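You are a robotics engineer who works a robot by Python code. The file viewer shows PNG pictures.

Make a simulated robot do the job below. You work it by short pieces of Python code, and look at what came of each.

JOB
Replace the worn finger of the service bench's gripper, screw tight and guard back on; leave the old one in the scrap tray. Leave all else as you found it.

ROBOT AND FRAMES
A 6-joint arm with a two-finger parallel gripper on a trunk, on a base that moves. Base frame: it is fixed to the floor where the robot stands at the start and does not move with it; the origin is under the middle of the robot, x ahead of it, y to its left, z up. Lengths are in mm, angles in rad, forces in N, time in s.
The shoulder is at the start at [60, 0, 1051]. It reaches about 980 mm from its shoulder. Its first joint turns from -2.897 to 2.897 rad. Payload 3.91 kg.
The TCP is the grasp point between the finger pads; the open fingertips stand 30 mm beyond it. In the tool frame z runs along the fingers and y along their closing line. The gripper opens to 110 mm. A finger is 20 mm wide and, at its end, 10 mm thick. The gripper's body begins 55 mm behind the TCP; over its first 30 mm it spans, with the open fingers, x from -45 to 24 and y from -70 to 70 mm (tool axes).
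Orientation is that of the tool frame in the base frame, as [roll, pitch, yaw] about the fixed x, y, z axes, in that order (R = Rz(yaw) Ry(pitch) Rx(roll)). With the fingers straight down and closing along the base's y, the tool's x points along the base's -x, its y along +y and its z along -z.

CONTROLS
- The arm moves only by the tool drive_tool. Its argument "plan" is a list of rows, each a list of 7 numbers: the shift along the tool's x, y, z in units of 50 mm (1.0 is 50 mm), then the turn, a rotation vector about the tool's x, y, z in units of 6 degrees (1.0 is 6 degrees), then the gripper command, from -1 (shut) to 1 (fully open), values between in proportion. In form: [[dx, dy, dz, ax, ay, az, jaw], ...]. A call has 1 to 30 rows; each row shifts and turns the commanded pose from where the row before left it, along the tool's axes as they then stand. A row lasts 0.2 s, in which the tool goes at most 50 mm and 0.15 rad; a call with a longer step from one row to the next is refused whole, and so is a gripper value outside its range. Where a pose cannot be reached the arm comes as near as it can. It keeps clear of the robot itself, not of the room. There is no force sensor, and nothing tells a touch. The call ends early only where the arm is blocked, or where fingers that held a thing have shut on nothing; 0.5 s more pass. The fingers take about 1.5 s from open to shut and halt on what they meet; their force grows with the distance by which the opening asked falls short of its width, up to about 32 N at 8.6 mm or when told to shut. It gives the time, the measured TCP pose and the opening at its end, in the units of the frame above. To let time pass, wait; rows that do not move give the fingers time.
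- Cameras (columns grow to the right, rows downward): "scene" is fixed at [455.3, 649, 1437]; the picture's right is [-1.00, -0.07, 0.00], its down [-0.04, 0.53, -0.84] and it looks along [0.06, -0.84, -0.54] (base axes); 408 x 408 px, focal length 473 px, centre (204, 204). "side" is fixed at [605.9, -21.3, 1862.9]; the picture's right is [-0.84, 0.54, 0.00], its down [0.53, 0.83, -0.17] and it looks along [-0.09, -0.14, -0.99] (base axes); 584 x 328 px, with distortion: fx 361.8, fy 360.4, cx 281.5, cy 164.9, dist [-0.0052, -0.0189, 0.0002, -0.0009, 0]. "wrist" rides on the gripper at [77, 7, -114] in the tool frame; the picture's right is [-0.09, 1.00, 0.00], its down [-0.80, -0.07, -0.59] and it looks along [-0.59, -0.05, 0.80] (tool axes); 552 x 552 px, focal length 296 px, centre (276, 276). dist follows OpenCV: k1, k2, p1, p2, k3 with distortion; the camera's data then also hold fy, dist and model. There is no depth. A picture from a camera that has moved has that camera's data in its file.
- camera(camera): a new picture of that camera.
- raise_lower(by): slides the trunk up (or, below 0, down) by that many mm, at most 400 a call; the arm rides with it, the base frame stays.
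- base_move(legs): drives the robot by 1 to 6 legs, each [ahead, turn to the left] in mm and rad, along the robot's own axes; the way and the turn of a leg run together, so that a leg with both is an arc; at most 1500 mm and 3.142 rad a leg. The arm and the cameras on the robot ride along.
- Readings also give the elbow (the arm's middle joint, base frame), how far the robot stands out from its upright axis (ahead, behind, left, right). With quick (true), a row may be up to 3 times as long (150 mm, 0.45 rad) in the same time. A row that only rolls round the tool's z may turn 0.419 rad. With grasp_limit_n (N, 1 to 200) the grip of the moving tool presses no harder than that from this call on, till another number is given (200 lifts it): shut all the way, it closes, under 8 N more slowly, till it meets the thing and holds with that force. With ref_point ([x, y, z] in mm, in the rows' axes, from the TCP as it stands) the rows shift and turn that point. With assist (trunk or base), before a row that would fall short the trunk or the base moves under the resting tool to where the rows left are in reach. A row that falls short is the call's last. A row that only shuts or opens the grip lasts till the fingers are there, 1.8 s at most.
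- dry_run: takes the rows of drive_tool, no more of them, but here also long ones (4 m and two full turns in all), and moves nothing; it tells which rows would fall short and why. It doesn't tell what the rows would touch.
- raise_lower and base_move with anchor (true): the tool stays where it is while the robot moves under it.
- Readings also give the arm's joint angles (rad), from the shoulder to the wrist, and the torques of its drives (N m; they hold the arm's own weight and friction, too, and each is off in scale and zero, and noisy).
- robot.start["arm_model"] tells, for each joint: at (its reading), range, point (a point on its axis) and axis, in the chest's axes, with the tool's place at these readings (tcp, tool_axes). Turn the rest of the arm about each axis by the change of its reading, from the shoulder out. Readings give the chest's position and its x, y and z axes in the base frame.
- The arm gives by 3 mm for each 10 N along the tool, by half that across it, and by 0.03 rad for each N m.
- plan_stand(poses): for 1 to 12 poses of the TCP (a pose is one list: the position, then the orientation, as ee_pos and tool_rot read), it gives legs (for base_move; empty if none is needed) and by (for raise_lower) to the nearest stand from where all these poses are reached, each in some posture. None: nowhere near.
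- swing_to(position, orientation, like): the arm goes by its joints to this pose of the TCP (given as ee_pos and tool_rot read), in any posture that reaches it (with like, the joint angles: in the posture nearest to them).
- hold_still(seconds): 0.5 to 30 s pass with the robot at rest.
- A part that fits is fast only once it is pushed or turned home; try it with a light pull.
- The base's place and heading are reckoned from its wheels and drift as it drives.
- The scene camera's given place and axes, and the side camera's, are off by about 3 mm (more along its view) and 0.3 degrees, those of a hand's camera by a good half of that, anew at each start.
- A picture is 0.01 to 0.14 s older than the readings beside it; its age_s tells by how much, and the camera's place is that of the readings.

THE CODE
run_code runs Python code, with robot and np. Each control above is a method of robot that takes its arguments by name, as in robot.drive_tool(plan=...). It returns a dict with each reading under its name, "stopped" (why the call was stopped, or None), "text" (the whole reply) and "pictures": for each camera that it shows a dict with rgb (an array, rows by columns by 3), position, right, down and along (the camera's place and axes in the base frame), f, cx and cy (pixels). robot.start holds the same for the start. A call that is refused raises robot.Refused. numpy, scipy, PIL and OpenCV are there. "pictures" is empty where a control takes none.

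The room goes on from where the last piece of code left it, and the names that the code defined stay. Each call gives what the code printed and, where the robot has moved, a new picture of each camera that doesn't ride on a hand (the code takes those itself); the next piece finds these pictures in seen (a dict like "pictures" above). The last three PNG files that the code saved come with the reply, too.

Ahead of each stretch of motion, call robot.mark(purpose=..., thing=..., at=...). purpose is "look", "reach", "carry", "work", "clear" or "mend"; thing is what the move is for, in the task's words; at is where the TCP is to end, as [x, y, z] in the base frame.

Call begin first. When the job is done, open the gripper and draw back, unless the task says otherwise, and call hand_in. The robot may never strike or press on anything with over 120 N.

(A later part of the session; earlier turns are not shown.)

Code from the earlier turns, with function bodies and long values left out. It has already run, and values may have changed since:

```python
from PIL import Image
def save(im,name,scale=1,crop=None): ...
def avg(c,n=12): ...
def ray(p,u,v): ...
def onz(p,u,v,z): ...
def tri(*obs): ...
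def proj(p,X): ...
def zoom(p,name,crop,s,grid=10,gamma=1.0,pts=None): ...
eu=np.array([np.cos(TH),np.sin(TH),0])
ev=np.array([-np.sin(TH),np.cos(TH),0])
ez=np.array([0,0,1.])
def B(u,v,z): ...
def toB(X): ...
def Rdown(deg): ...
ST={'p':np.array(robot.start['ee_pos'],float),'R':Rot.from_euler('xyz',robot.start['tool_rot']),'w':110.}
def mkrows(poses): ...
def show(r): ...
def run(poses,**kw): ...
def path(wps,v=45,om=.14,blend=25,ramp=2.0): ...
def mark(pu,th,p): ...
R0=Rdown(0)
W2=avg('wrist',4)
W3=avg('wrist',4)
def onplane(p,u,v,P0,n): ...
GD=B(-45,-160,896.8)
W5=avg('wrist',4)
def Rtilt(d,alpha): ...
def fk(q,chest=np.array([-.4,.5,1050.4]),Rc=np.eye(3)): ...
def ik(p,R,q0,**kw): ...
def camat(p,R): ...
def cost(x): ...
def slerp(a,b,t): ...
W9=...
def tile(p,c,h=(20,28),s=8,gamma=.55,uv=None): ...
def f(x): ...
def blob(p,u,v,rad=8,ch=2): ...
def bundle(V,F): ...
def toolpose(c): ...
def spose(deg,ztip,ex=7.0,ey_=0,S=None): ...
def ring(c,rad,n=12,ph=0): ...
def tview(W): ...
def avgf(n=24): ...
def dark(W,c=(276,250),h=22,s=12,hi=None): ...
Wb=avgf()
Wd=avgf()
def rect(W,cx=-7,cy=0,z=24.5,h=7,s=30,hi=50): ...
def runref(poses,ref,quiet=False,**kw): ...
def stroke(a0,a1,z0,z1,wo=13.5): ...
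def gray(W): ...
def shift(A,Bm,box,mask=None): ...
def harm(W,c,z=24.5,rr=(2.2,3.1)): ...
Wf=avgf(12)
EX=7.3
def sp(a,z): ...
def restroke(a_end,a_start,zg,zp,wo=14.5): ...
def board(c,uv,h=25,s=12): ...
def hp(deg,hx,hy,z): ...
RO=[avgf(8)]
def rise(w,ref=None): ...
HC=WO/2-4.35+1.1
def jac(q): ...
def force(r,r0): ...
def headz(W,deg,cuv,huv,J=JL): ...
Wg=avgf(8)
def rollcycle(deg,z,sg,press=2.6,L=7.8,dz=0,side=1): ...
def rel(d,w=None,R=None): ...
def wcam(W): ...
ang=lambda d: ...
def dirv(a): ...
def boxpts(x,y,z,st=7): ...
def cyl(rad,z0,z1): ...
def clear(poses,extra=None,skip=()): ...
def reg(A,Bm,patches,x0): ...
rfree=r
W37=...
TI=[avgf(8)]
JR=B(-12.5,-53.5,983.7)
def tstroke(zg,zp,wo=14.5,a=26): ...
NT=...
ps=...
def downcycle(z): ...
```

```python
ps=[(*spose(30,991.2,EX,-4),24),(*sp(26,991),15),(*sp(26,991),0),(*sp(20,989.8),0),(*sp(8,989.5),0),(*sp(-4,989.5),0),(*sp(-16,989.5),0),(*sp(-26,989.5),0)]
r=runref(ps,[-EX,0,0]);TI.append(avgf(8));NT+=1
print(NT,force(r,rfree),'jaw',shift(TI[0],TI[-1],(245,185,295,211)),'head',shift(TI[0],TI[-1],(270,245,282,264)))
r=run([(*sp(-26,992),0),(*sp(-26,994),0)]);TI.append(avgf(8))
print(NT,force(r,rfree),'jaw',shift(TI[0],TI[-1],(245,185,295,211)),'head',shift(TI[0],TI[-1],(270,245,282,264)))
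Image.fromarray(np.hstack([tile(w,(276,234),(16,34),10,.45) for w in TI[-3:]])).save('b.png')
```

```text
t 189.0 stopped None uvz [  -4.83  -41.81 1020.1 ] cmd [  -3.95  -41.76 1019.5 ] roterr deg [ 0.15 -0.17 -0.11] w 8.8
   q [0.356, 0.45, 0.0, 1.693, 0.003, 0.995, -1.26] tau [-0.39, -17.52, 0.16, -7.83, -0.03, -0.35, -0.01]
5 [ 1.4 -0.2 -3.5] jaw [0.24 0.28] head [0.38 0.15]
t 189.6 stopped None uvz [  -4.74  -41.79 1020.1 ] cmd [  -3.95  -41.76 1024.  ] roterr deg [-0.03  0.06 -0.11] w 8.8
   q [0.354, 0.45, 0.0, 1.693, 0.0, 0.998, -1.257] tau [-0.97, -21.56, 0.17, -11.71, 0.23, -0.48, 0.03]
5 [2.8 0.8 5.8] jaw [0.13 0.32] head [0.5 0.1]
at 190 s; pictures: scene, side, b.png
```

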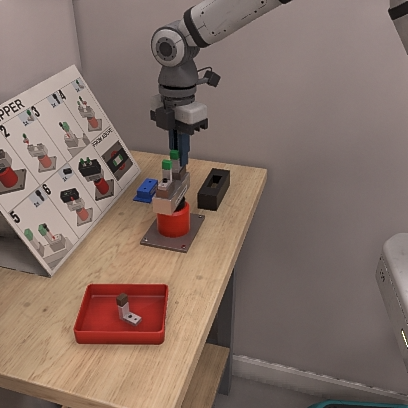

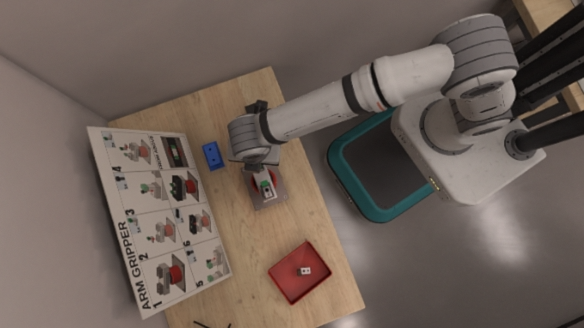

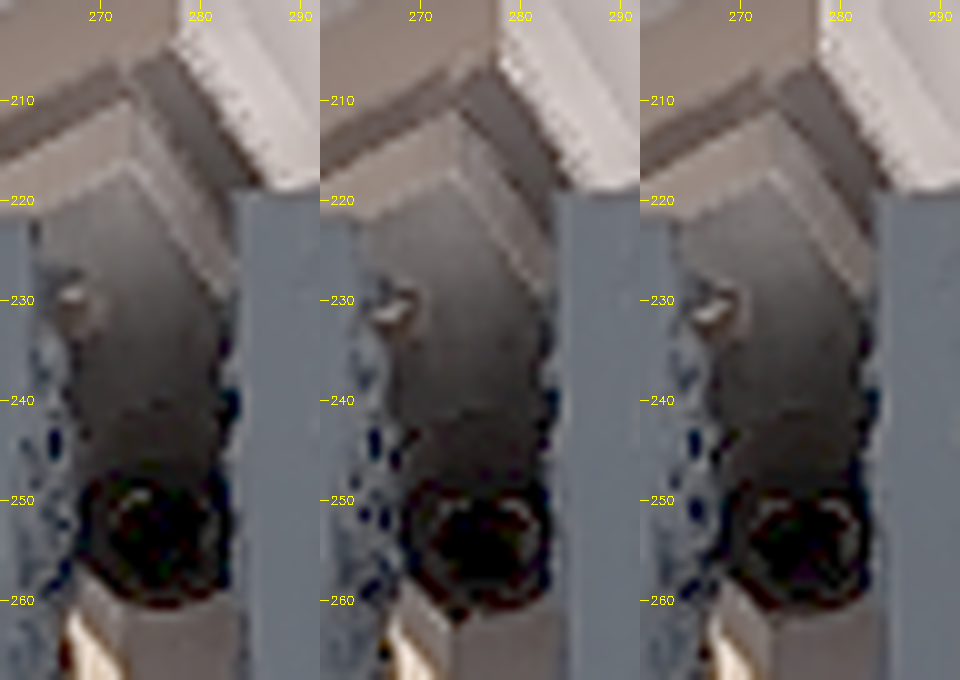

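```python
def hz(W):
    a=shift(TI[0],W,(245,185,295,211));b=shift(TI[5],W,(270,245,282,264))+np.array([.38,.15])
    return headz(W,-26,(277.4+a[0],205.6+a[1]),(276.4+b[0],254.3+b[1]),JR)[2]
print([hz(w) for w in TI])
for i in range(6):
    r=runref(tstroke(990.4,990.0),[-EX,0,0]);TI.append(avgf(8));NT+=1
    print(NT,force(r,rfree),'head z',hz(TI[-1]))
    if abs(r['joint torques'][6])>.12: break
Image.fromarray(np.hstack([tile(w,(276,244),(12,22),10,.4) for w in TI[-7:]])).save('b.png')
```

```text
[np.float64(998.49), np.float64(998.86), np.float64(998.83), np.float64(998.45), np.float64(998.13), np.float64(997.81), np.float64(997.53)]
t 193.1 stopped None uvz [  -3.1   -42.25 1019.4 ] cmd [  -3.95  -41.76 1020.  ] roterr deg [0.03 0.   0.23] w 8.9
   q [0.356, 0.452, 0.0, 1.695, 0.002, 0.995, -1.251] tau [-1.22, -19.65, 0.27, -9.84, 0.52, -0.37, 0.03]
6 [2.2 2.1 1.5] head z 997.54
t 196.6 stopped None uvz [  -2.87  -41.89 1019.9 ] cmd [  -3.95  -41.76 1020.  ] roterr deg [ 0.09  0.06 -0.06] w 8.8
   q [0.354, 0.452, 0.0, 1.693, 0.0, 0.995, -1.255] tau [-0.15, -19.06, 0.25, -8.82, -0.1, -0.32, 0.04]
7 [ 1.3 -0.6 -0.5] head z 997.18
t 200.4 stopped None uvz [  -4.05  -40.72 1019.9 ] cmd [  -3.95  -41.76 1020.  ] roterr deg [-0.15 -0.34 -0.06] w 8.6
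   q [0.356, 0.452, 0.0, 1.693, 0.005, 0.997, -1.262] tau [-0.15, -18.87, 0.17, -8.66, 0.18, -0.34, 0.02]
8 [ 1.5  0.4 -1. ] head z 997.27
t 204.0 stopped None uvz [  -4.02  -40.41 1020.2 ] cmd [  -3.95  -41.76 1020.  ] roterr deg [ 0.03 -0.34 -0.06] w 8.5
   q [0.356, 0.45, 0.0, 1.695, 0.005, 0.993, -1.26] tau [-0.61, -17.94, 0.19, -8.27, 0.1, 0.19, -0.03]
9 [-0.3  0.6 -0.8] head z 997.08
t 208.0 stopped None uvz [  -4.24  -41.27 1020.1 ] cmd [  -3.95  -41.76 1020.  ] roterr deg [-0.21  0.11  0.23] w 8.6
   q [0.356, 0.454, 0.0, 1.688, 0.0, 1.004, -1.253] tau [-0.32, -18.74, 0.19, -10.17, 0.2, -0.75, 0.03]
10 [3.7 0.2 0.1] head z 997.12
t 211.4 stopped None uvz [  -4.22  -40.86 1020.3 ] cmd [  -3.95  -41.76 1020.  ] roterr deg [-0.15 -0.11  0.06] w 8.7
   q [0.356, 0.45, 0.0, 1.695, 0.003, 0.995, -1.257] tau [-0.75, -18.52, 0.27, -8.32, 0.22, -0.05, -0.01]
11 [ 0.5  1.  -0.9] head z 996.76
at 211 s; pictures: scene, side, b.png
```

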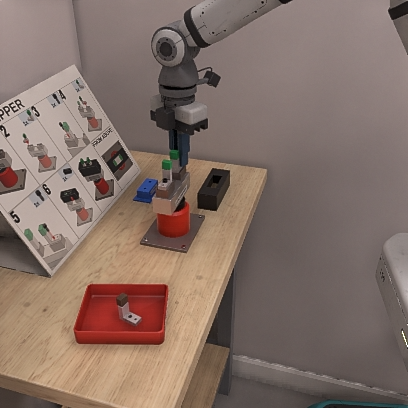

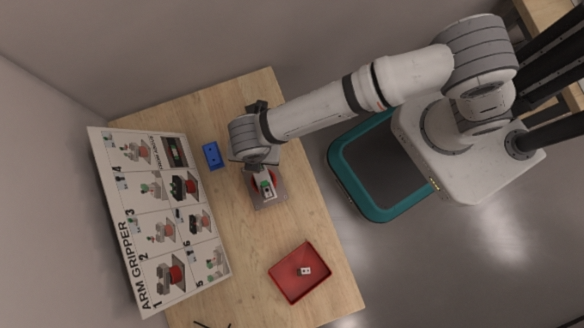

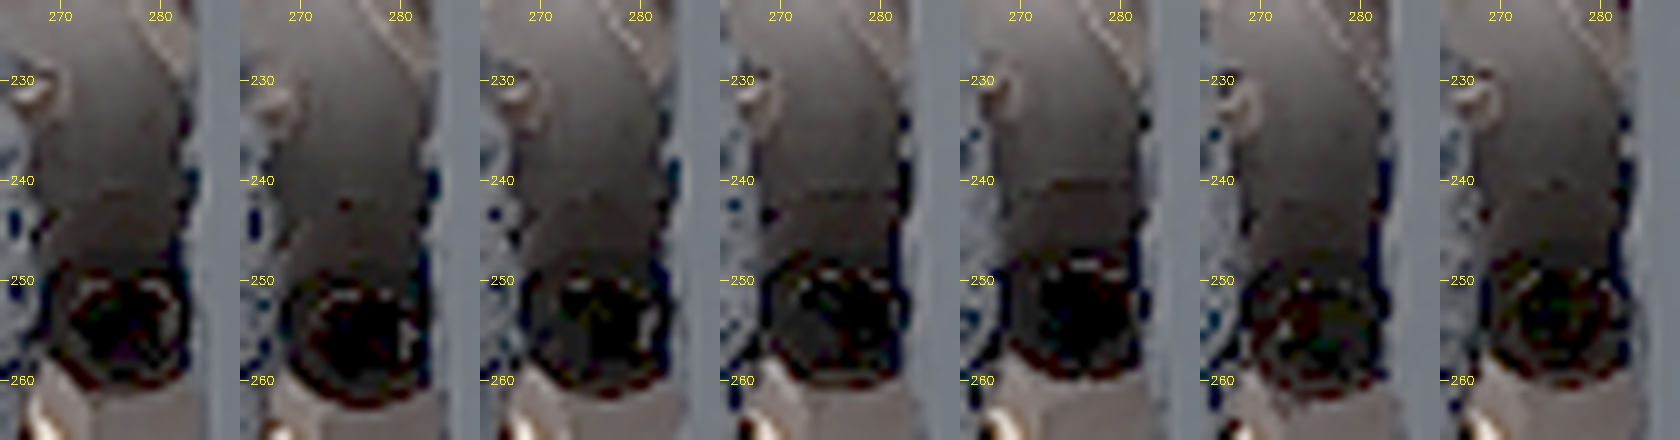

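```python
OP=[]
def back(zg,wo=14.5,a=26):
    return [(ST['p'],ST['R'],wo)]+[(*sp(-a+2*a*f,zg),wo) for f in (.24,.5,.76,1)]
def turn(zg,zp,a=26,fr=(.24,.5,.76,1)):
    return [(*sp(a,zg),0)]+[(*sp(a-2*a*f,zg+(zp-zg)*f),0) for f in fr]
for i in range(6):
    r=runref(back(990.0),[-EX,0,0]);OP.append(avgf(8))
    r=runref(turn(990.0,989.8),[-EX,0,0]);TI.append(avgf(8));NT+=1
    print('==',NT,force(r,rfree),'head z',hz(TI[-1]))
    if abs(r['joint torques'][6])>.11: break
Image.fromarray(np.vstack([np.hstack([tile(w,(276,246),(12,18),11,.45) for w in L_]) for L_ in (OP,TI[-len(OP):])])).save('b.png')
```

```text
t 213.3 stopped None uvz [   3.83  -40.73 1019.1 ] cmd [   2.45  -41.76 1020.  ] roterr deg [-0.15 -0.23 -0.37] w 14.6
   q [0.353, 0.469, 0.0, 1.665, 0.002, 1.011, -2.164] tau [-0.43, -18.84, 0.15, -8.6, -0.02, -0.03, 0.04]
t 215.2 stopped None uvz [  -4.12  -41.35 1019.6 ] cmd [  -3.95  -41.76 1019.8 ] roterr deg [ 0.03 -0.11 -0.11] w 9.1
   q [0.354, 0.452, 0.0, 1.695, 0.002, 0.993, -1.258] tau [0.08, -18.73, 0.2, -8.7, 0.15, -0.41, -0.04]
== 12 [ 1.8  0.1 -1.2] head z 996.95
t 217.1 stopped None uvz [   3.5   -41.52 1019.8 ] cmd [   2.45  -41.76 1020.  ] roterr deg [-0.03 -0.11 -0.08] w 15.0
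   q [0.353, 0.468, 0.0, 1.665, 0.002, 1.009, -2.164] tau [0.06, -19.53, 0.22, -8.41, 0.09, 0.0, 0.02]
t 218.9 stopped None uvz [  -4.14  -42.17 1019.5 ] cmd [  -3.95  -41.76 1019.8 ] roterr deg [-0.21  0.11 -0.11] w 9.1
   q [0.354, 0.454, 0.0, 1.691, -0.002, 1.0, -1.257] tau [-2.77, -18.89, 0.03, -9.27, 0.65, -0.53, 0.03]
== 13 [ 2.9  3.4 -0.5] head z 996.65
t 220.6 stopped None uvz [   2.77  -41.47 1019.3 ] cmd [   2.45  -41.76 1020.  ] roterr deg [-0.09 -0.29 -0.14] w 14.7
   q [0.353, 0.469, 0.0, 1.667, 0.003, 1.009, -2.164] tau [-0.38, -18.89, 0.15, -8.48, -0.04, 0.0, 0.03]
t 222.5 stopped None uvz [  -3.71  -42.28 1019.  ] cmd [  -3.95  -41.76 1019.8 ] roterr deg [-0.09 -0.29  0.23] w 8.9
   q [0.356, 0.45, 0.0, 1.695, 0.005, 0.995, -1.257] tau [1.09, -18.2, 0.2, -8.23, -0.12, -0.17, -0.06]
== 14 [ 0.6 -1.3 -1.7] head z 996.7
t 224.4 stopped None uvz [   3.4   -42.46 1019.8 ] cmd [   2.45  -41.76 1020.  ] roterr deg [ 0.15 -0.34 -0.08] w 14.8
   q [0.356, 0.466, 0.0, 1.669, 0.007, 1.007, -2.169] tau [-0.67, -18.46, 0.16, -8.45, -0.01, -0.07, -0.04]
t 226.3 stopped None uvz [  -3.02  -42.13 1019.3 ] cmd [  -3.95  -41.76 1019.8 ] roterr deg [-0.03 -0.11 -0.11] w 8.6
   q [0.356, 0.452, 0.0, 1.695, 0.003, 0.995, -1.26] tau [-1.65, -18.91, 0.22, -8.79, 0.52, -0.28, -0.02]
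== 15 [ 1.6  2.4 -0.5] head z 996.87
t 228.3 stopped None uvz [   3.13  -41.7  1018.2 ] cmd [   2.45  -41.76 1020.  ] roterr deg [-0.15 -0.17 -0.14] w 14.6
   q [0.354, 0.468, 0.0, 1.667, 0.002, 1.009, -2.164] tau [-0.39, -19.49, 0.11, -8.03, 0.07, -0.08, -0.01]
t 230.2 stopped None uvz [  -3.61  -42.26 1019.4 ] cmd [  -3.95  -41.76 1019.8 ] roterr deg [-0.09 -0.11  0.17] w 8.5
   q [0.354, 0.454, 0.0, 1.691, 0.002, 1.0, -1.257] tau [-1.68, -18.26, 0.22, -9.05, 0.32, -0.36, -0.01]
== 16 [ 2.1  1.6 -0.9] head z 996.33
t 231.9 stopped None uvz [   1.98  -41.13 1019.  ] cmd [   2.45  -41.76 1020.  ] roterr deg [ 0.09 -0.   -0.43] w 14.6
   q [0.353, 0.466, 0.0, 1.67, 0.002, 1.005, -2.169] tau [-0.13, -18.52, 0.19, -8.55, -0.03, -0.06, 0.05]
t 233.9 stopped None uvz [  -4.16  -41.15 1019.5 ] cmd [  -3.95  -41.76 1019.8 ] roterr deg [-0.09 -0.06 -0.06] w 8.5
   q [0.354, 0.454, 0.0, 1.691, 0.0, 0.998, -1.255] tau [-1.25, -18.59, 0.2, -10.06, 0.25, -0.71, 0.01]
== 17 [ 3.7  0.9 -0.1] head z 995.9
at 234 s; pictures: scene, side, b.png
```

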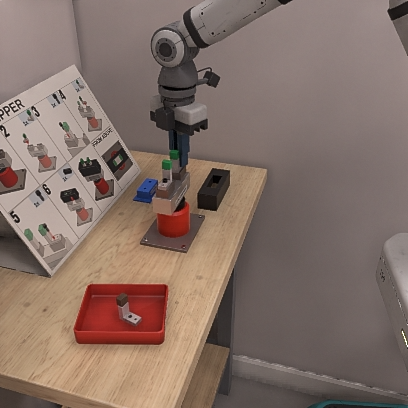

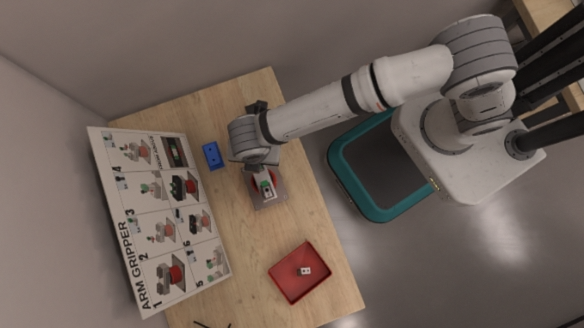

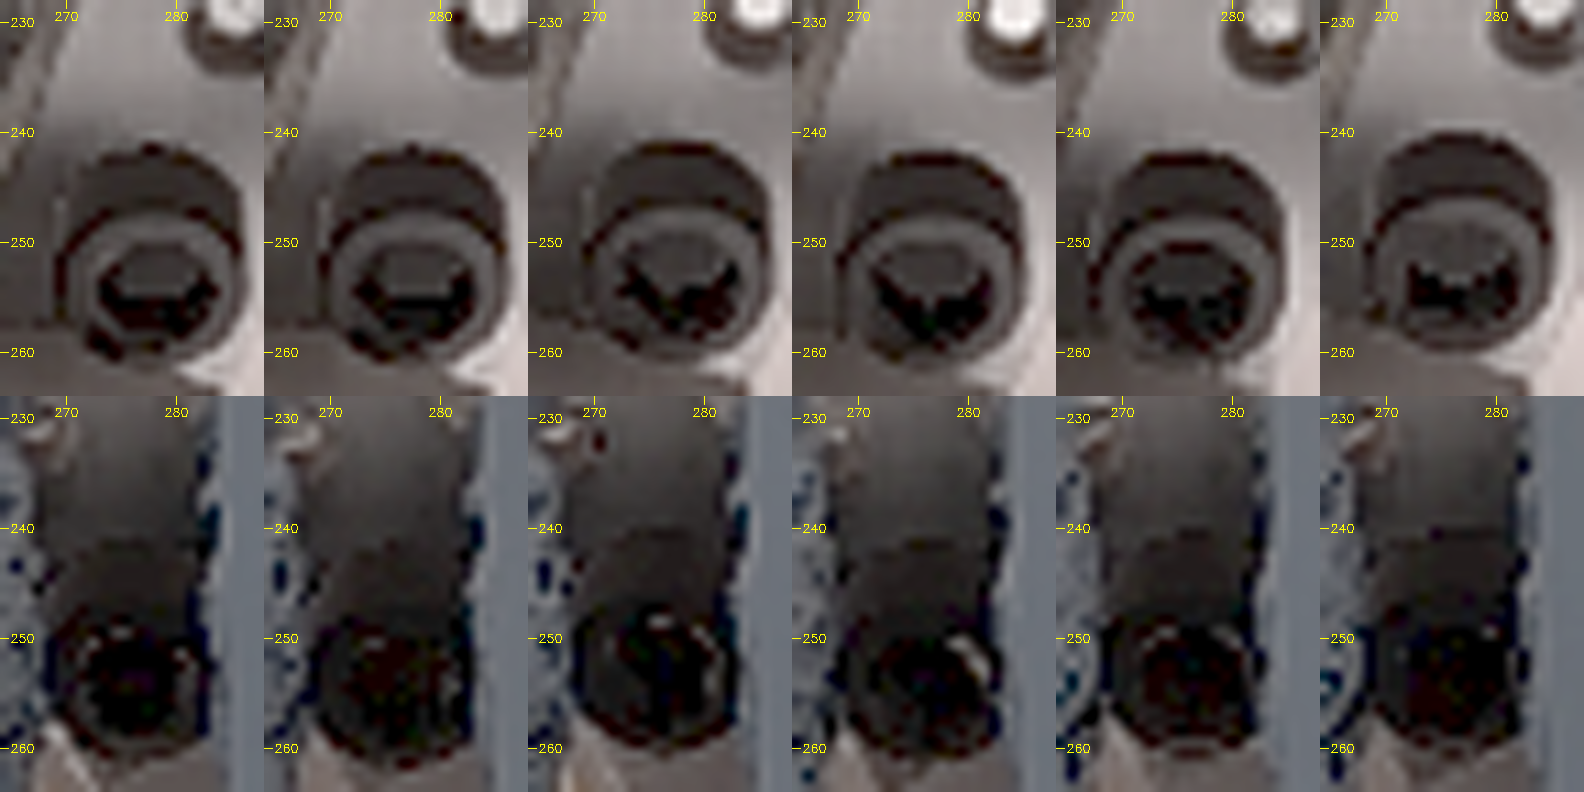

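```python
n0=len(OP)
for i in range(5):
    r=runref(back(990.0),[-EX,0,0]);OP.append(avgf(8))
    r=runref(turn(990.0,989.8),[-EX,0,0]);TI.append(avgf(8));NT+=1
    print('==',NT,force(r,rfree),'head z',hz(TI[-1]))
    if abs(r['joint torques'][6])>.10: break
k=len(OP)-n0+1
Image.fromarray(np.vstack([np.hstack([tile(w,(276,244),(12,20),10,.45) for w in L_]) for L_ in (OP[-k:]+[Wd],TI[-k:]+[Wb])])).save('b.png')
```

```text
t 235.6 stopped None uvz [   3.56  -41.81 1020.4 ] cmd [   2.45  -41.76 1020.  ] roterr deg [ 0.03  0.06 -0.14] w 14.4
   q [0.351, 0.466, 0.0, 1.669, 0.0, 1.009, -2.161] tau [0.47, -18.71, 0.23, -8.09, 0.01, -0.03, 0.03]
t 237.6 stopped None uvz [  -3.5   -40.91 1018.1 ] cmd [  -3.95  -41.76 1019.8 ] roterr deg [0.03 0.06 0.17] w 8.4
   q [0.354, 0.452, 0.0, 1.691, 0.0, 0.998, -1.251] tau [0.21, -18.91, 0.21, -8.41, 0.2, -0.34, -0.04]
== 18 [ 1.3  0.3 -1.3] head z 996.19
t 239.3 stopped None uvz [   2.48  -42.97 1020.3 ] cmd [   2.45  -41.76 1020.  ] roterr deg [ 0.15 -0.06 -0.02] w 14.3
   q [0.354, 0.463, 0.0, 1.672, 0.002, 1.004, -2.164] tau [-0.73, -18.36, 0.19, -8.57, 0.0, -0.06, -0.05]
t 241.2 stopped None uvz [  -4.49  -43.38 1019.8 ] cmd [  -3.95  -41.76 1019.8 ] roterr deg [ 0.09 -0.06  0.06] w 8.7
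   q [0.354, 0.452, 0.0, 1.693, 0.0, 0.997, -1.253] tau [-1.19, -17.22, 0.27, -8.32, 0.39, -0.14, 0.0]
== 19 [ 1.3  1.7 -2.3] head z 996.5
t 242.9 stopped None uvz [   2.67  -41.49 1019.2 ] cmd [   2.45  -41.76 1020.  ] roterr deg [ 0.09 -0.   -0.25] w 14.9
   q [0.354, 0.468, 0.0, 1.669, 0.003, 1.005, -2.171] tau [-0.19, -19.02, 0.13, -8.04, 0.2, -0.11, 0.0]
t 244.6 stopped None uvz [  -4.42  -40.9  1019.3 ] cmd [  -3.95  -41.76 1019.8 ] roterr deg [-0.09  0.   -0.11] w 8.7
   q [0.354, 0.454, 0.0, 1.693, 0.0, 0.997, -1.257] tau [-0.66, -18.4, 0.18, -9.91, 0.18, -0.77, 0.05]
== 20 [ 3.8  0.3 -0.7] head z 995.82
t 246.4 stopped None uvz [   3.32  -42.58 1018.3 ] cmd [   2.45  -41.76 1020.  ] roterr deg [0.21 0.17 0.03] w 14.7
   q [0.354, 0.466, 0.0, 1.672, 0.002, 1.0, -2.164] tau [-0.85, -18.34, 0.21, -8.5, -0.02, -0.02, -0.01]
t 248.0 stopped None uvz [  -3.96  -42.54 1020.5 ] cmd [  -3.95  -41.76 1019.8 ] roterr deg [-0.09 -0.11 -0.17] w 8.9
   q [0.356, 0.454, 0.0, 1.693, 0.002, 0.998, -1.262] tau [-0.87, -18.25, 0.11, -8.95, 0.44, -0.21, 0.08]
== 21 [ 1.6  1.7 -0.6] head z 996.12
t 249.9 stopped None uvz [   3.28  -41.46 1019.6 ] cmd [   2.45  -41.76 1020.  ] roterr deg [ 0.26 -0.06 -0.14] w 15.0
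   q [0.354, 0.468, 0.0, 1.669, 0.003, 1.002, -2.166] tau [-0.61, -18.08, 0.19, -8.55, -0.07, 0.09, -0.03]
t 251.7 stopped None uvz [  -4.66  -42.59 1017.9 ] cmd [  -3.95  -41.76 1019.8 ] roterr deg [-0.03  0.06 -0.17] w 9.1
   q [0.354, 0.454, 0.0, 1.693, -0.002, 0.997, -1.258] tau [-2.45, -18.36, 0.19, -10.23, 0.68, -0.7, 0.05]
== 22 [4.1 3.1 0. ] head z 995.67
at 252 s; pictures: scene, side, b.png
```

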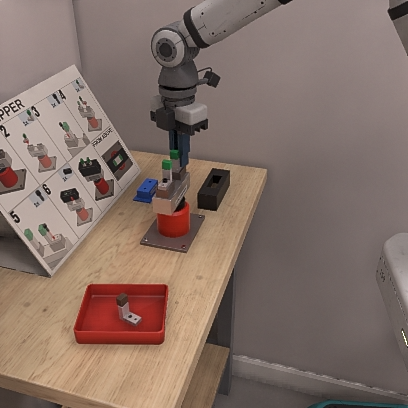

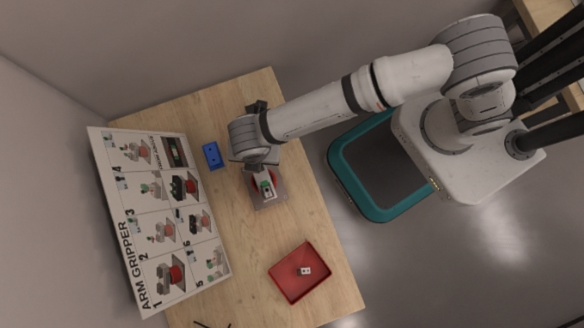

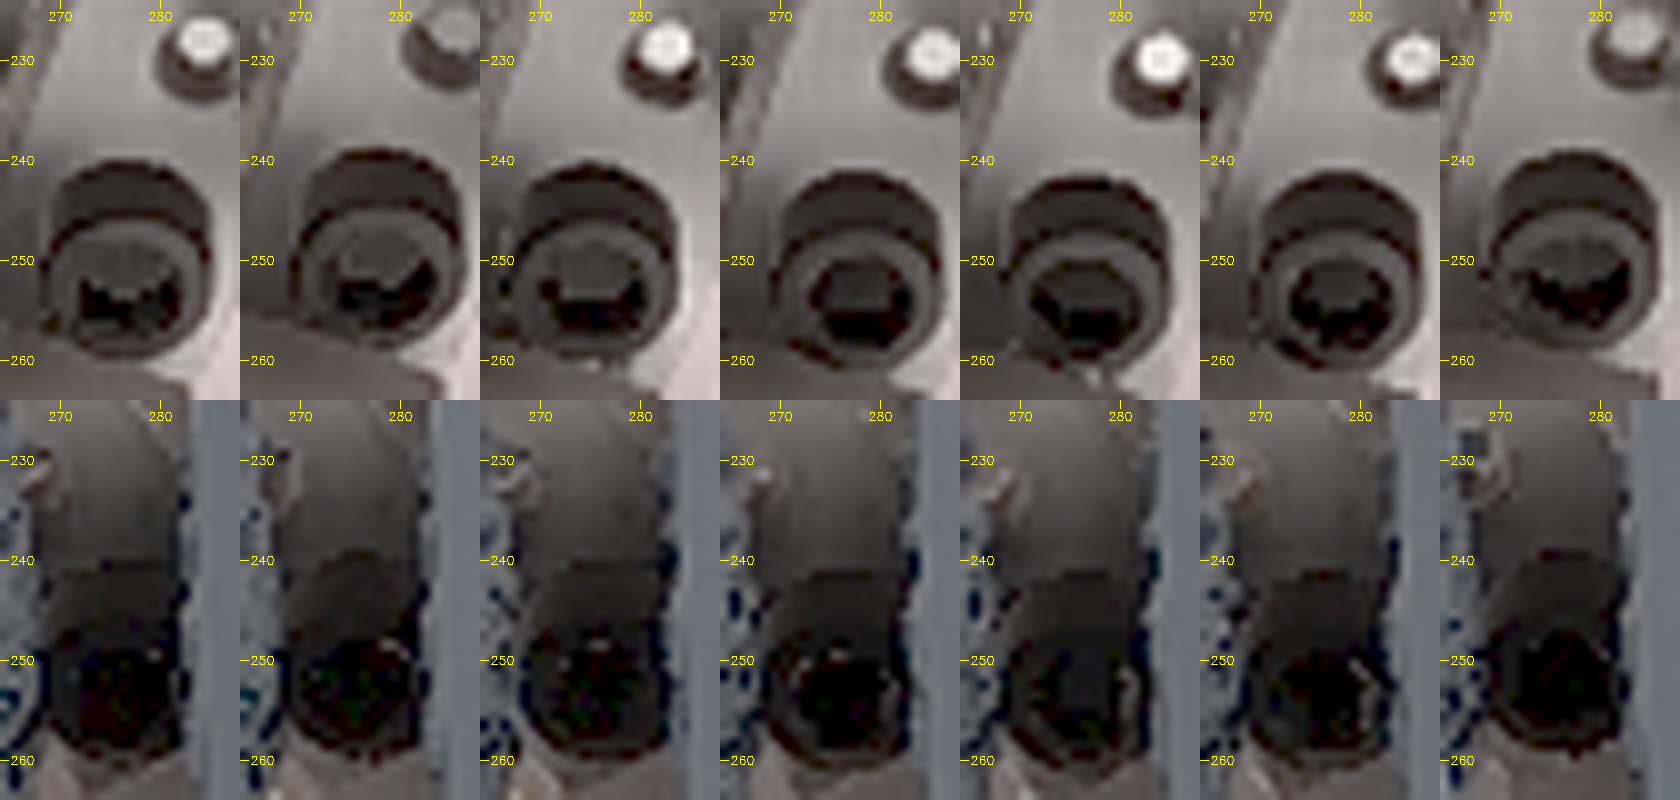

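```python
n0=len(OP)
for i in range(3):
    r=runref(back(990.0),[-EX,0,0]);OP.append(avgf(8))
    r=runref(turn(990.0,989.8),[-EX,0,0]);TI.append(avgf(8));NT+=1
    print('==',NT,force(r,rfree),'head z',hz(TI[-1]))
    if abs(r['joint torques'][6])>.13: break
r=runref(back(990.0),[-EX,0,0]);OP.append(avgf(8))
k=len(OP)-n0+1
Image.fromarray(np.hstack([tile(w,(276,244),(12,20),11,.45) for w in OP[-k:]+[Wd]])).save('b.png')
```

```text
t 253.4 stopped None uvz [   3.24  -42.19 1019.4 ] cmd [   2.45  -41.76 1020.  ] roterr deg [-0.21 -0.51 -0.37] w 15.1
   q [0.354, 0.471, 0.0, 1.662, 0.007, 1.016, -2.173] tau [0.12, -19.53, 0.19, -8.15, 0.12, -0.09, 0.01]
t 255.2 stopped None uvz [  -3.88  -42.42 1019.5 ] cmd [  -3.95  -41.76 1019.8 ] roterr deg [-0.21 -0.11 -0.11] w 8.4
   q [0.356, 0.454, 0.0, 1.693, 0.002, 0.997, -1.26] tau [-0.95, -18.58, 0.2, -9.73, 0.36, -0.71, 0.1]
== 23 [ 3.6  1.2 -0.6] head z 995.64
t 256.9 stopped None uvz [   3.5   -41.52 1019.5 ] cmd [   2.45  -41.76 1020.  ] roterr deg [-0.09 -0.06 -0.48] w 14.4
   q [0.353, 0.469, 0.0, 1.665, 0.0, 1.009, -2.168] tau [-0.81, -18.94, 0.19, -7.56, 0.03, 0.11, 0.04]
t 258.9 stopped None uvz [  -4.05  -41.64 1019.9 ] cmd [  -3.95  -41.76 1019.8 ] roterr deg [ 0.15 -0.75 -0.51] w 8.3
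   q [0.358, 0.449, 0.0, 1.698, 0.014, 0.986, -1.276] tau [-1.07, -19.94, 0.28, -8.85, 0.52, 0.25, 0.23]
== 24 [-0.6  2.4  2. ] head z 995.2
t 260.6 stopped None uvz [   2.66  -41.91 1018.5 ] cmd [   2.45  -41.76 1020.  ] roterr deg [ 0.26 -0.23 -0.2 ] w 14.4
   q [0.354, 0.468, 0.0, 1.67, 0.005, 1.004, -2.168] tau [-0.67, -18.74, 0.27, -8.72, 0.02, -0.04, -0.01]
at 261 s; pictures: scene, side, b.png
```

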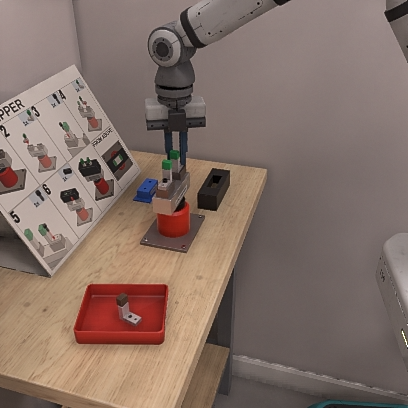

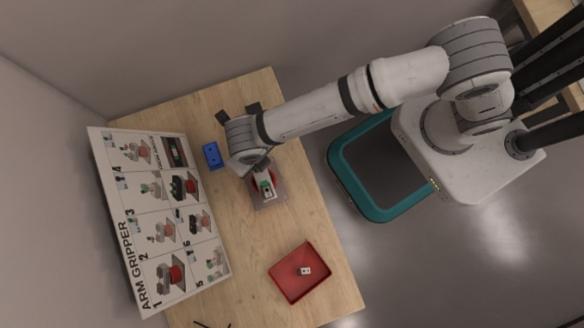

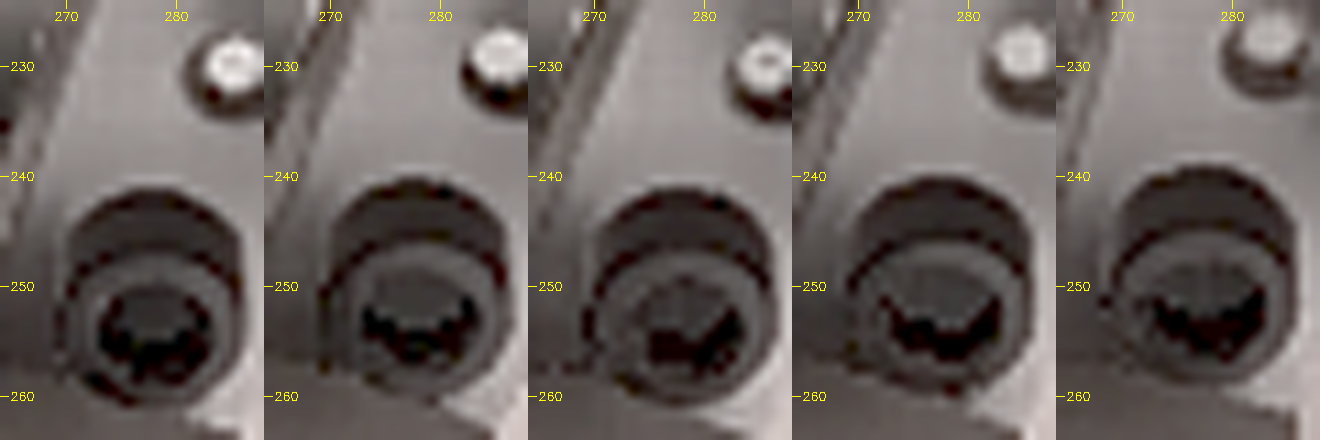

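```python
r=runref([(*sp(26,989.9),0)]+[(*sp(a,989.7),0) for a in (22,16,10,4,0)],[-EX,0,0]);Wt=avgf(10);print(force(r,rfree))
r=run([(ST['p'],ST['R'],18)]);Wt2=avgf(10)
Image.fromarray(np.hstack([tile(w,c_,(14,22),11,.45) for w,c_ in ((OP[-1],(276,244)),(Wt,(276,244)),(Wt2,(276,244)),(Wf,(276,244)),(W9,(280,234)))])).save('b.png')
print(shift(Wf,Wt,(245,185,305,211)),shift(Wf,Wt,(270,238,282,263)))
```

```text
t 262.4 stopped None uvz [  -0.57  -43.03 1019.7 ] cmd [  -0.75  -42.5  1019.7 ] roterr deg [-0.03 -0.23 -0.07] w 8.8
   q [0.358, 0.461, 0.0, 1.681, 0.005, 1.0, -1.717] tau [-0.27, -19.0, 0.22, -8.36, 0.16, -0.34, 0.06]
[ 1.3  0.4 -1.3]
t 263.0 stopped None uvz [   0.64  -42.96 1018.4 ] cmd [  -0.75  -42.5  1019.7 ] roterr deg [-0.03 -0.23 -0.07] w 17.7
   q [0.356, 0.463, 0.0, 1.677, 0.005, 1.002, -1.716] tau [-0.22, -18.39, 0.16, -8.03, 0.08, -0.08, -0.02]
[0.65 1.22] [-0.    0.76]
at 263 s; pictures: scene, side, b.png
```

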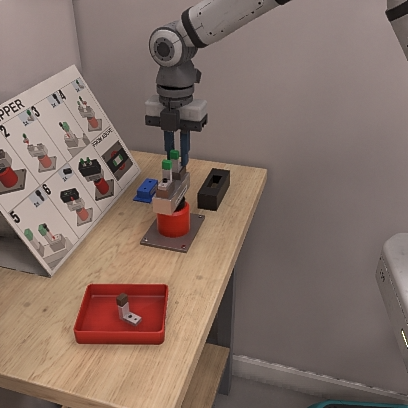

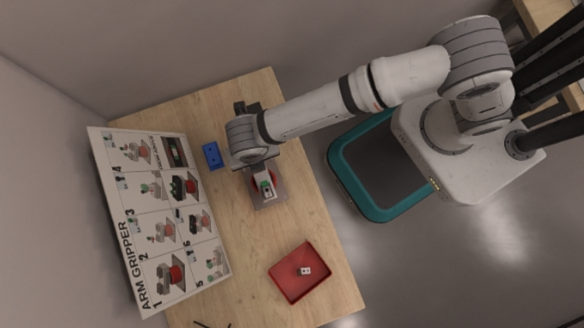

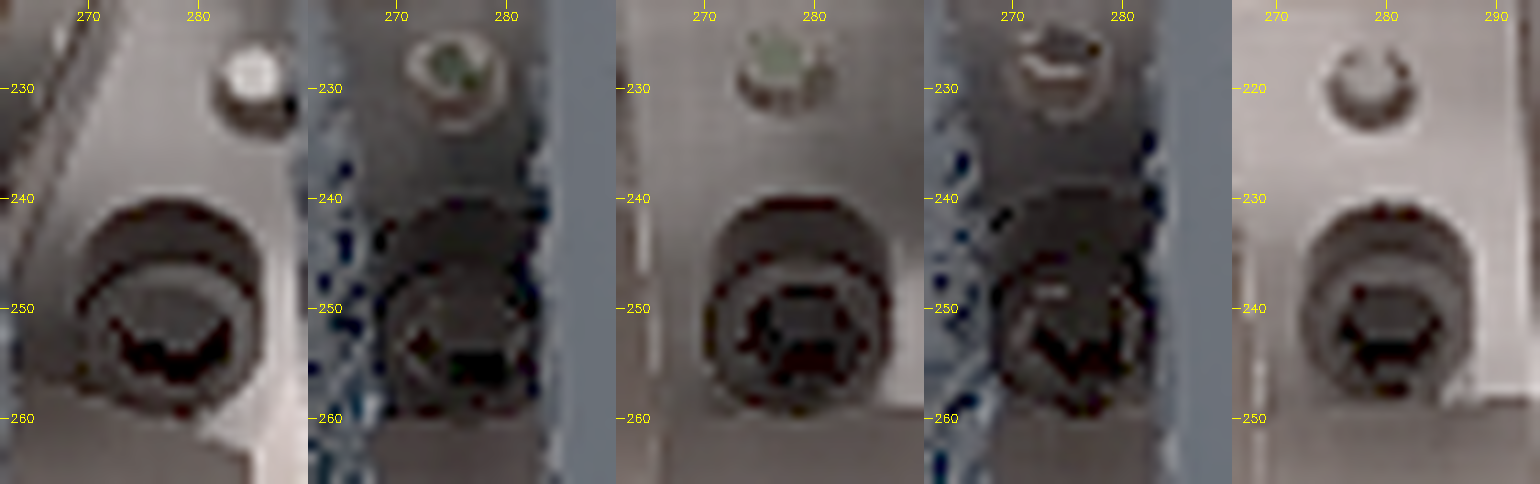

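```python
mark('reach','guard',GD)
ps=[(ST['p']-ev*3+ez*3,R0,22),(ST['p']-ev*12+ez*9,R0,30)]
sv=dict(ST);ST['p']=ps[-1][0];ST['w']=30
ps+=path([(B(-40,-150,1030),R0,66),(GD+ez*42,R0,66)],v=32,blend=40,ramp=2);ST.update(sv);clear(ps)
r=run(ps);W40=avgf(6)
PGd=[((190,108,335,140),4.5),((208,140,230,215),4.5),((312,140,330,205),4.5),((236,198,304,216),4.5)]
d=reg(W5,W40,PGd,(0,0,42));print(d)
if np.abs(d[:2]).max()<4:
    T=ST['p']+R0.apply([d[0],d[1],0]);T[2]=GD[2]-.3
    r=run(path([(T,R0,58)],v=14)+[(T,R0,0)]);W41=avgf(6);print(reg(W2,W41,PGd,(0.1,0.1,0.1)))
    Image.fromarray(np.hstack([tile(w,(265,200),(85,120),4,.6) for w in (W2,W41)])).save('b.png')
```

```text
10 rows {('fing', 'fixture'): (18.7, 0), ('fing', 'jaws'): (0.0, 0), ('fing', 'new'): (5.9, 0), ('fing', 'guard'): (19.6, 9)}
t 265.4 stopped None uvz [ -43.98 -158.54  938.9 ] cmd [ -45.  -160.   938.8] roterr deg [ 0.09 -0.46 -0.13] w 65.6
   q [0.59, 0.539, 0.0, 1.798, 0.01, 0.806, -1.953] tau [-0.55, -19.5, 0.09, -7.32, -0.07, -0.05, 0.03]
[ 1.44  0.41 42.22]
t 268.2 stopped None uvz [ -44.24 -161.57  895.9 ] cmd [ -45.41 -161.44  896.5 ] roterr deg [ 0.09 -0.29 -0.13] w 44.6
   q [0.592, 0.614, 0.0, 1.815, 0.007, 0.716, -1.953] tau [-0.25, -20.23, 0.2, -6.58, -0.01, -0.03, -0.05]
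[ 0.14 -0.06  0.06]
at 268 s; pictures: scene, side, b.png
```

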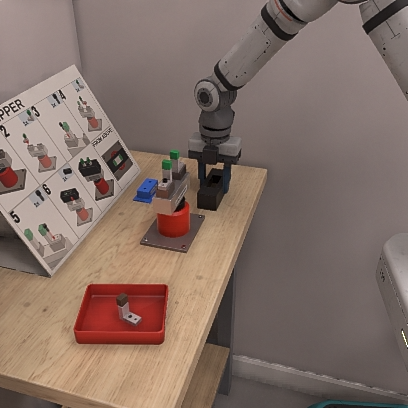

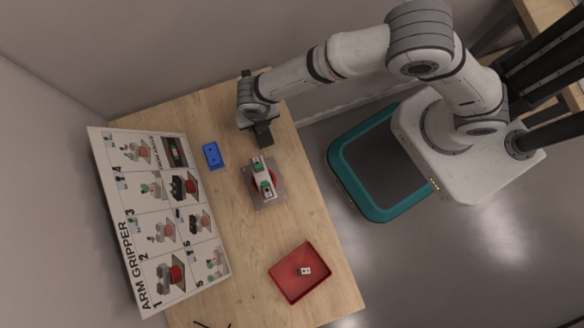

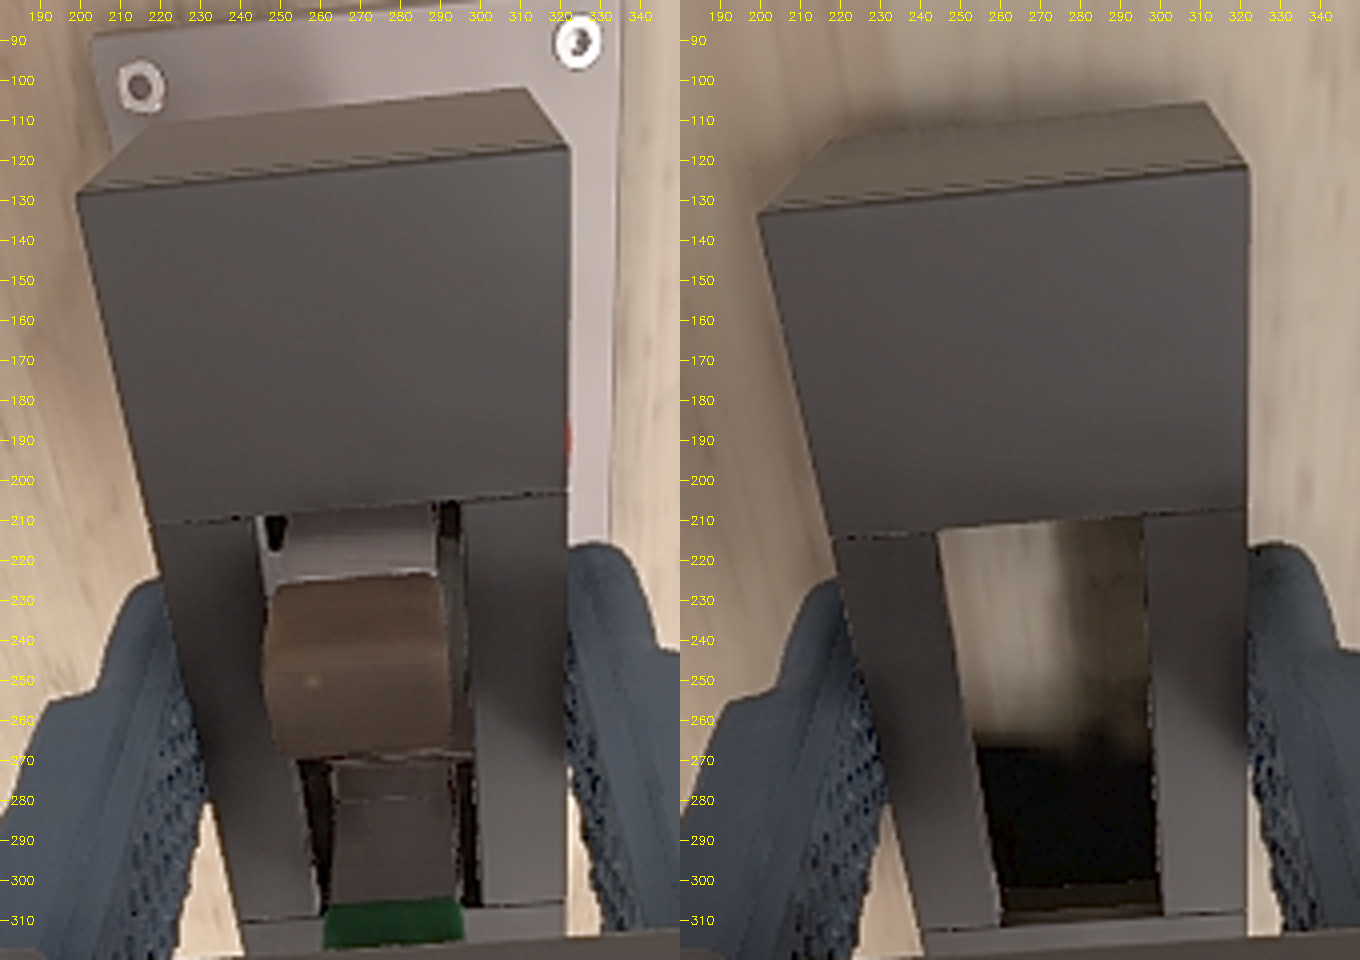

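```python
dg=reg(W2,W41,PGd,(-1.7,0,-.3));print(dg)
held=boxpts((-64,59),(-22.3,22.3),(4.5,45),5)
GS=B(-.8,-1.5,1004.7)-R0.apply(dg);print(toB(GS))
T=GS+ez*80
ps=path([(ST['p']*[1,1,0]+ez*1100,R0,0),(T+ez*10-ev*12-eu*3,R0,0),(T,R0,0)],v=38,blend=55,ramp=3);clear(ps,held,skip=('guard',))
mark('carry','guard',GS)
r=run(ps);rfree=r;W42=avgf(8)
PF=[((238,86,300,99),122),((262,212,294,250),68)]
print(reg(W3,W42,PF,(dg[0],0,-7)),reg(W3,W42,PF[:1],(dg[0],0,-7)),reg(W3,W42,PF[1:],(dg[0],0,-7)))
Image.fromarray(np.hstack([tile(w,(270,165),(60,100),6,.6) for w in (W3,W42)])).save('b.png')
```

```text
[-1.55 -0.04 -0.35]
[  -0.84   -3.05 1004.35]
13 rows {('fing', 'table'): (17.1, 0), ('held', 'plate'): (32.4, 0), ('held', 'table'): (2.1, 0), ('held', 'new'): (11.3, 12), ('held', 'good'): (11.3, 12), ('fing', 'new'): (26.5, 12), ('fing', 'good'): (27.6, 12)}
t 271.2 stopped None uvz [   1.44   -4.7  1082.8 ] cmd [  -0.84   -3.05 1084.35] roterr deg [ 0.09 -0.29 -0.13] w 44.6
   q [0.286, 0.391, 0.0, 1.6, 0.005, 1.15, -1.644] tau [0.32, -18.26, 0.19, -9.39, 0.09, -0.07, -0.03]
[-2.6   1.31 -7.81] [-2.19  1.58 -8.53] [-2.23  1.44 -8.47]
at 271 s; pictures: scene, side, b.png
```

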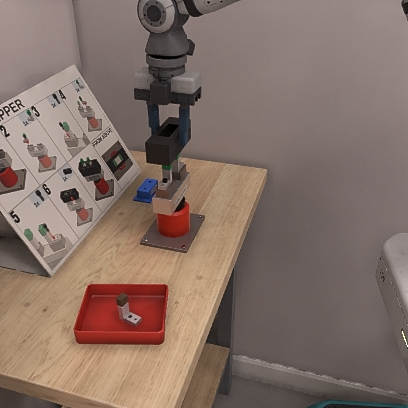

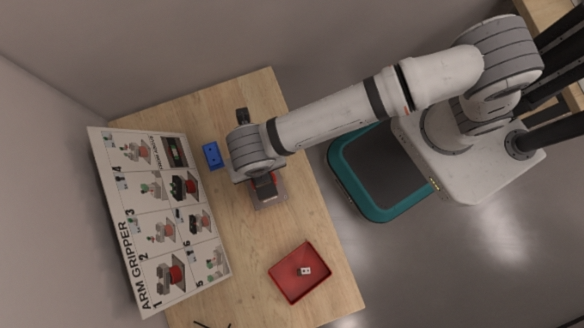

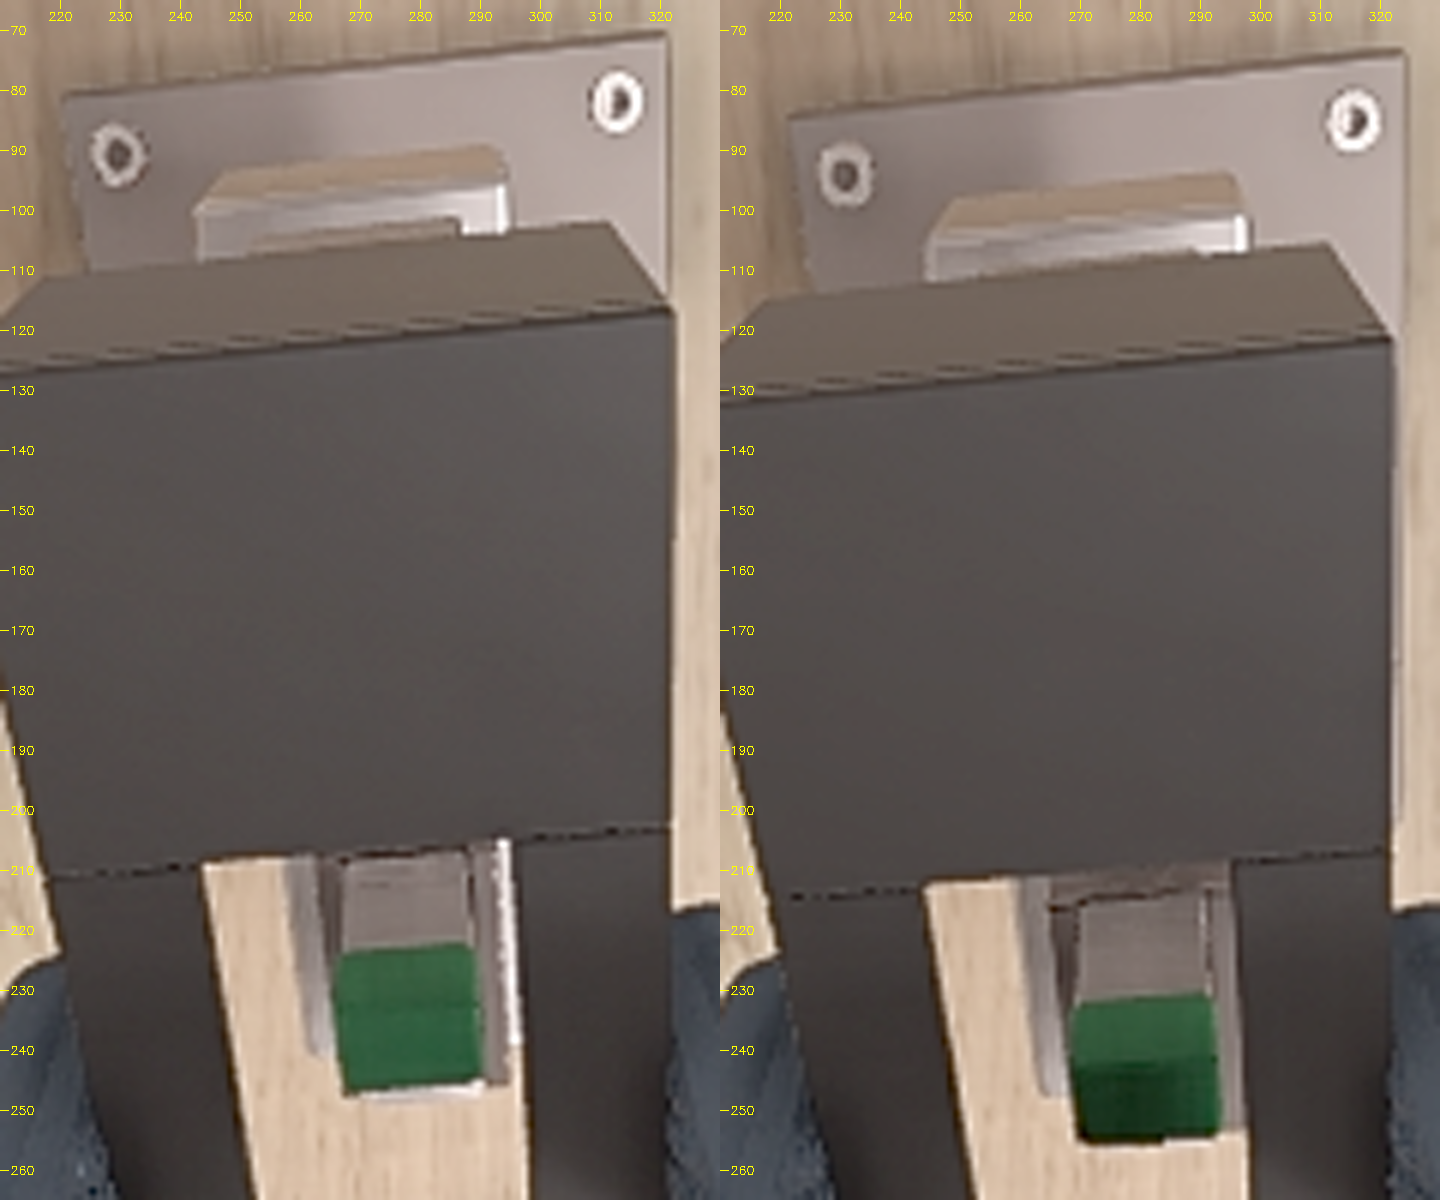

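```python
T=ST['p']+R0.apply([-.6,1.1,46]);r=run(path([(T,R0,0)],v=14));print(force(r,rfree));W43=avgf(8)
PBo=[((200,84,226,108),145),((314,72,340,99),145)]
print(reg(W2,W43,PBo,(dg[0],0,33.5)))
Image.fromarray(np.hstack([tile(w,(270,195),(70,125),5,.6) for w in (W2,W43)])).save('b.png')
```

```text
t 272.8 stopped None uvz [  -0.95   -2.67 1038.5 ] cmd [  -1.94   -2.45 1038.35] roterr deg [ 0.09 -0.29 -0.13] w 44.6
   q [0.284, 0.429, 0.0, 1.676, 0.005, 1.037, -1.642] tau [-0.24, -19.13, 0.22, -8.47, 0.03, -0.06, 0.02]
[-0.8  0.1 -0.7]
[-0.76 -0.08 32.81]
at 273 s; pictures: scene, side, b.png
```

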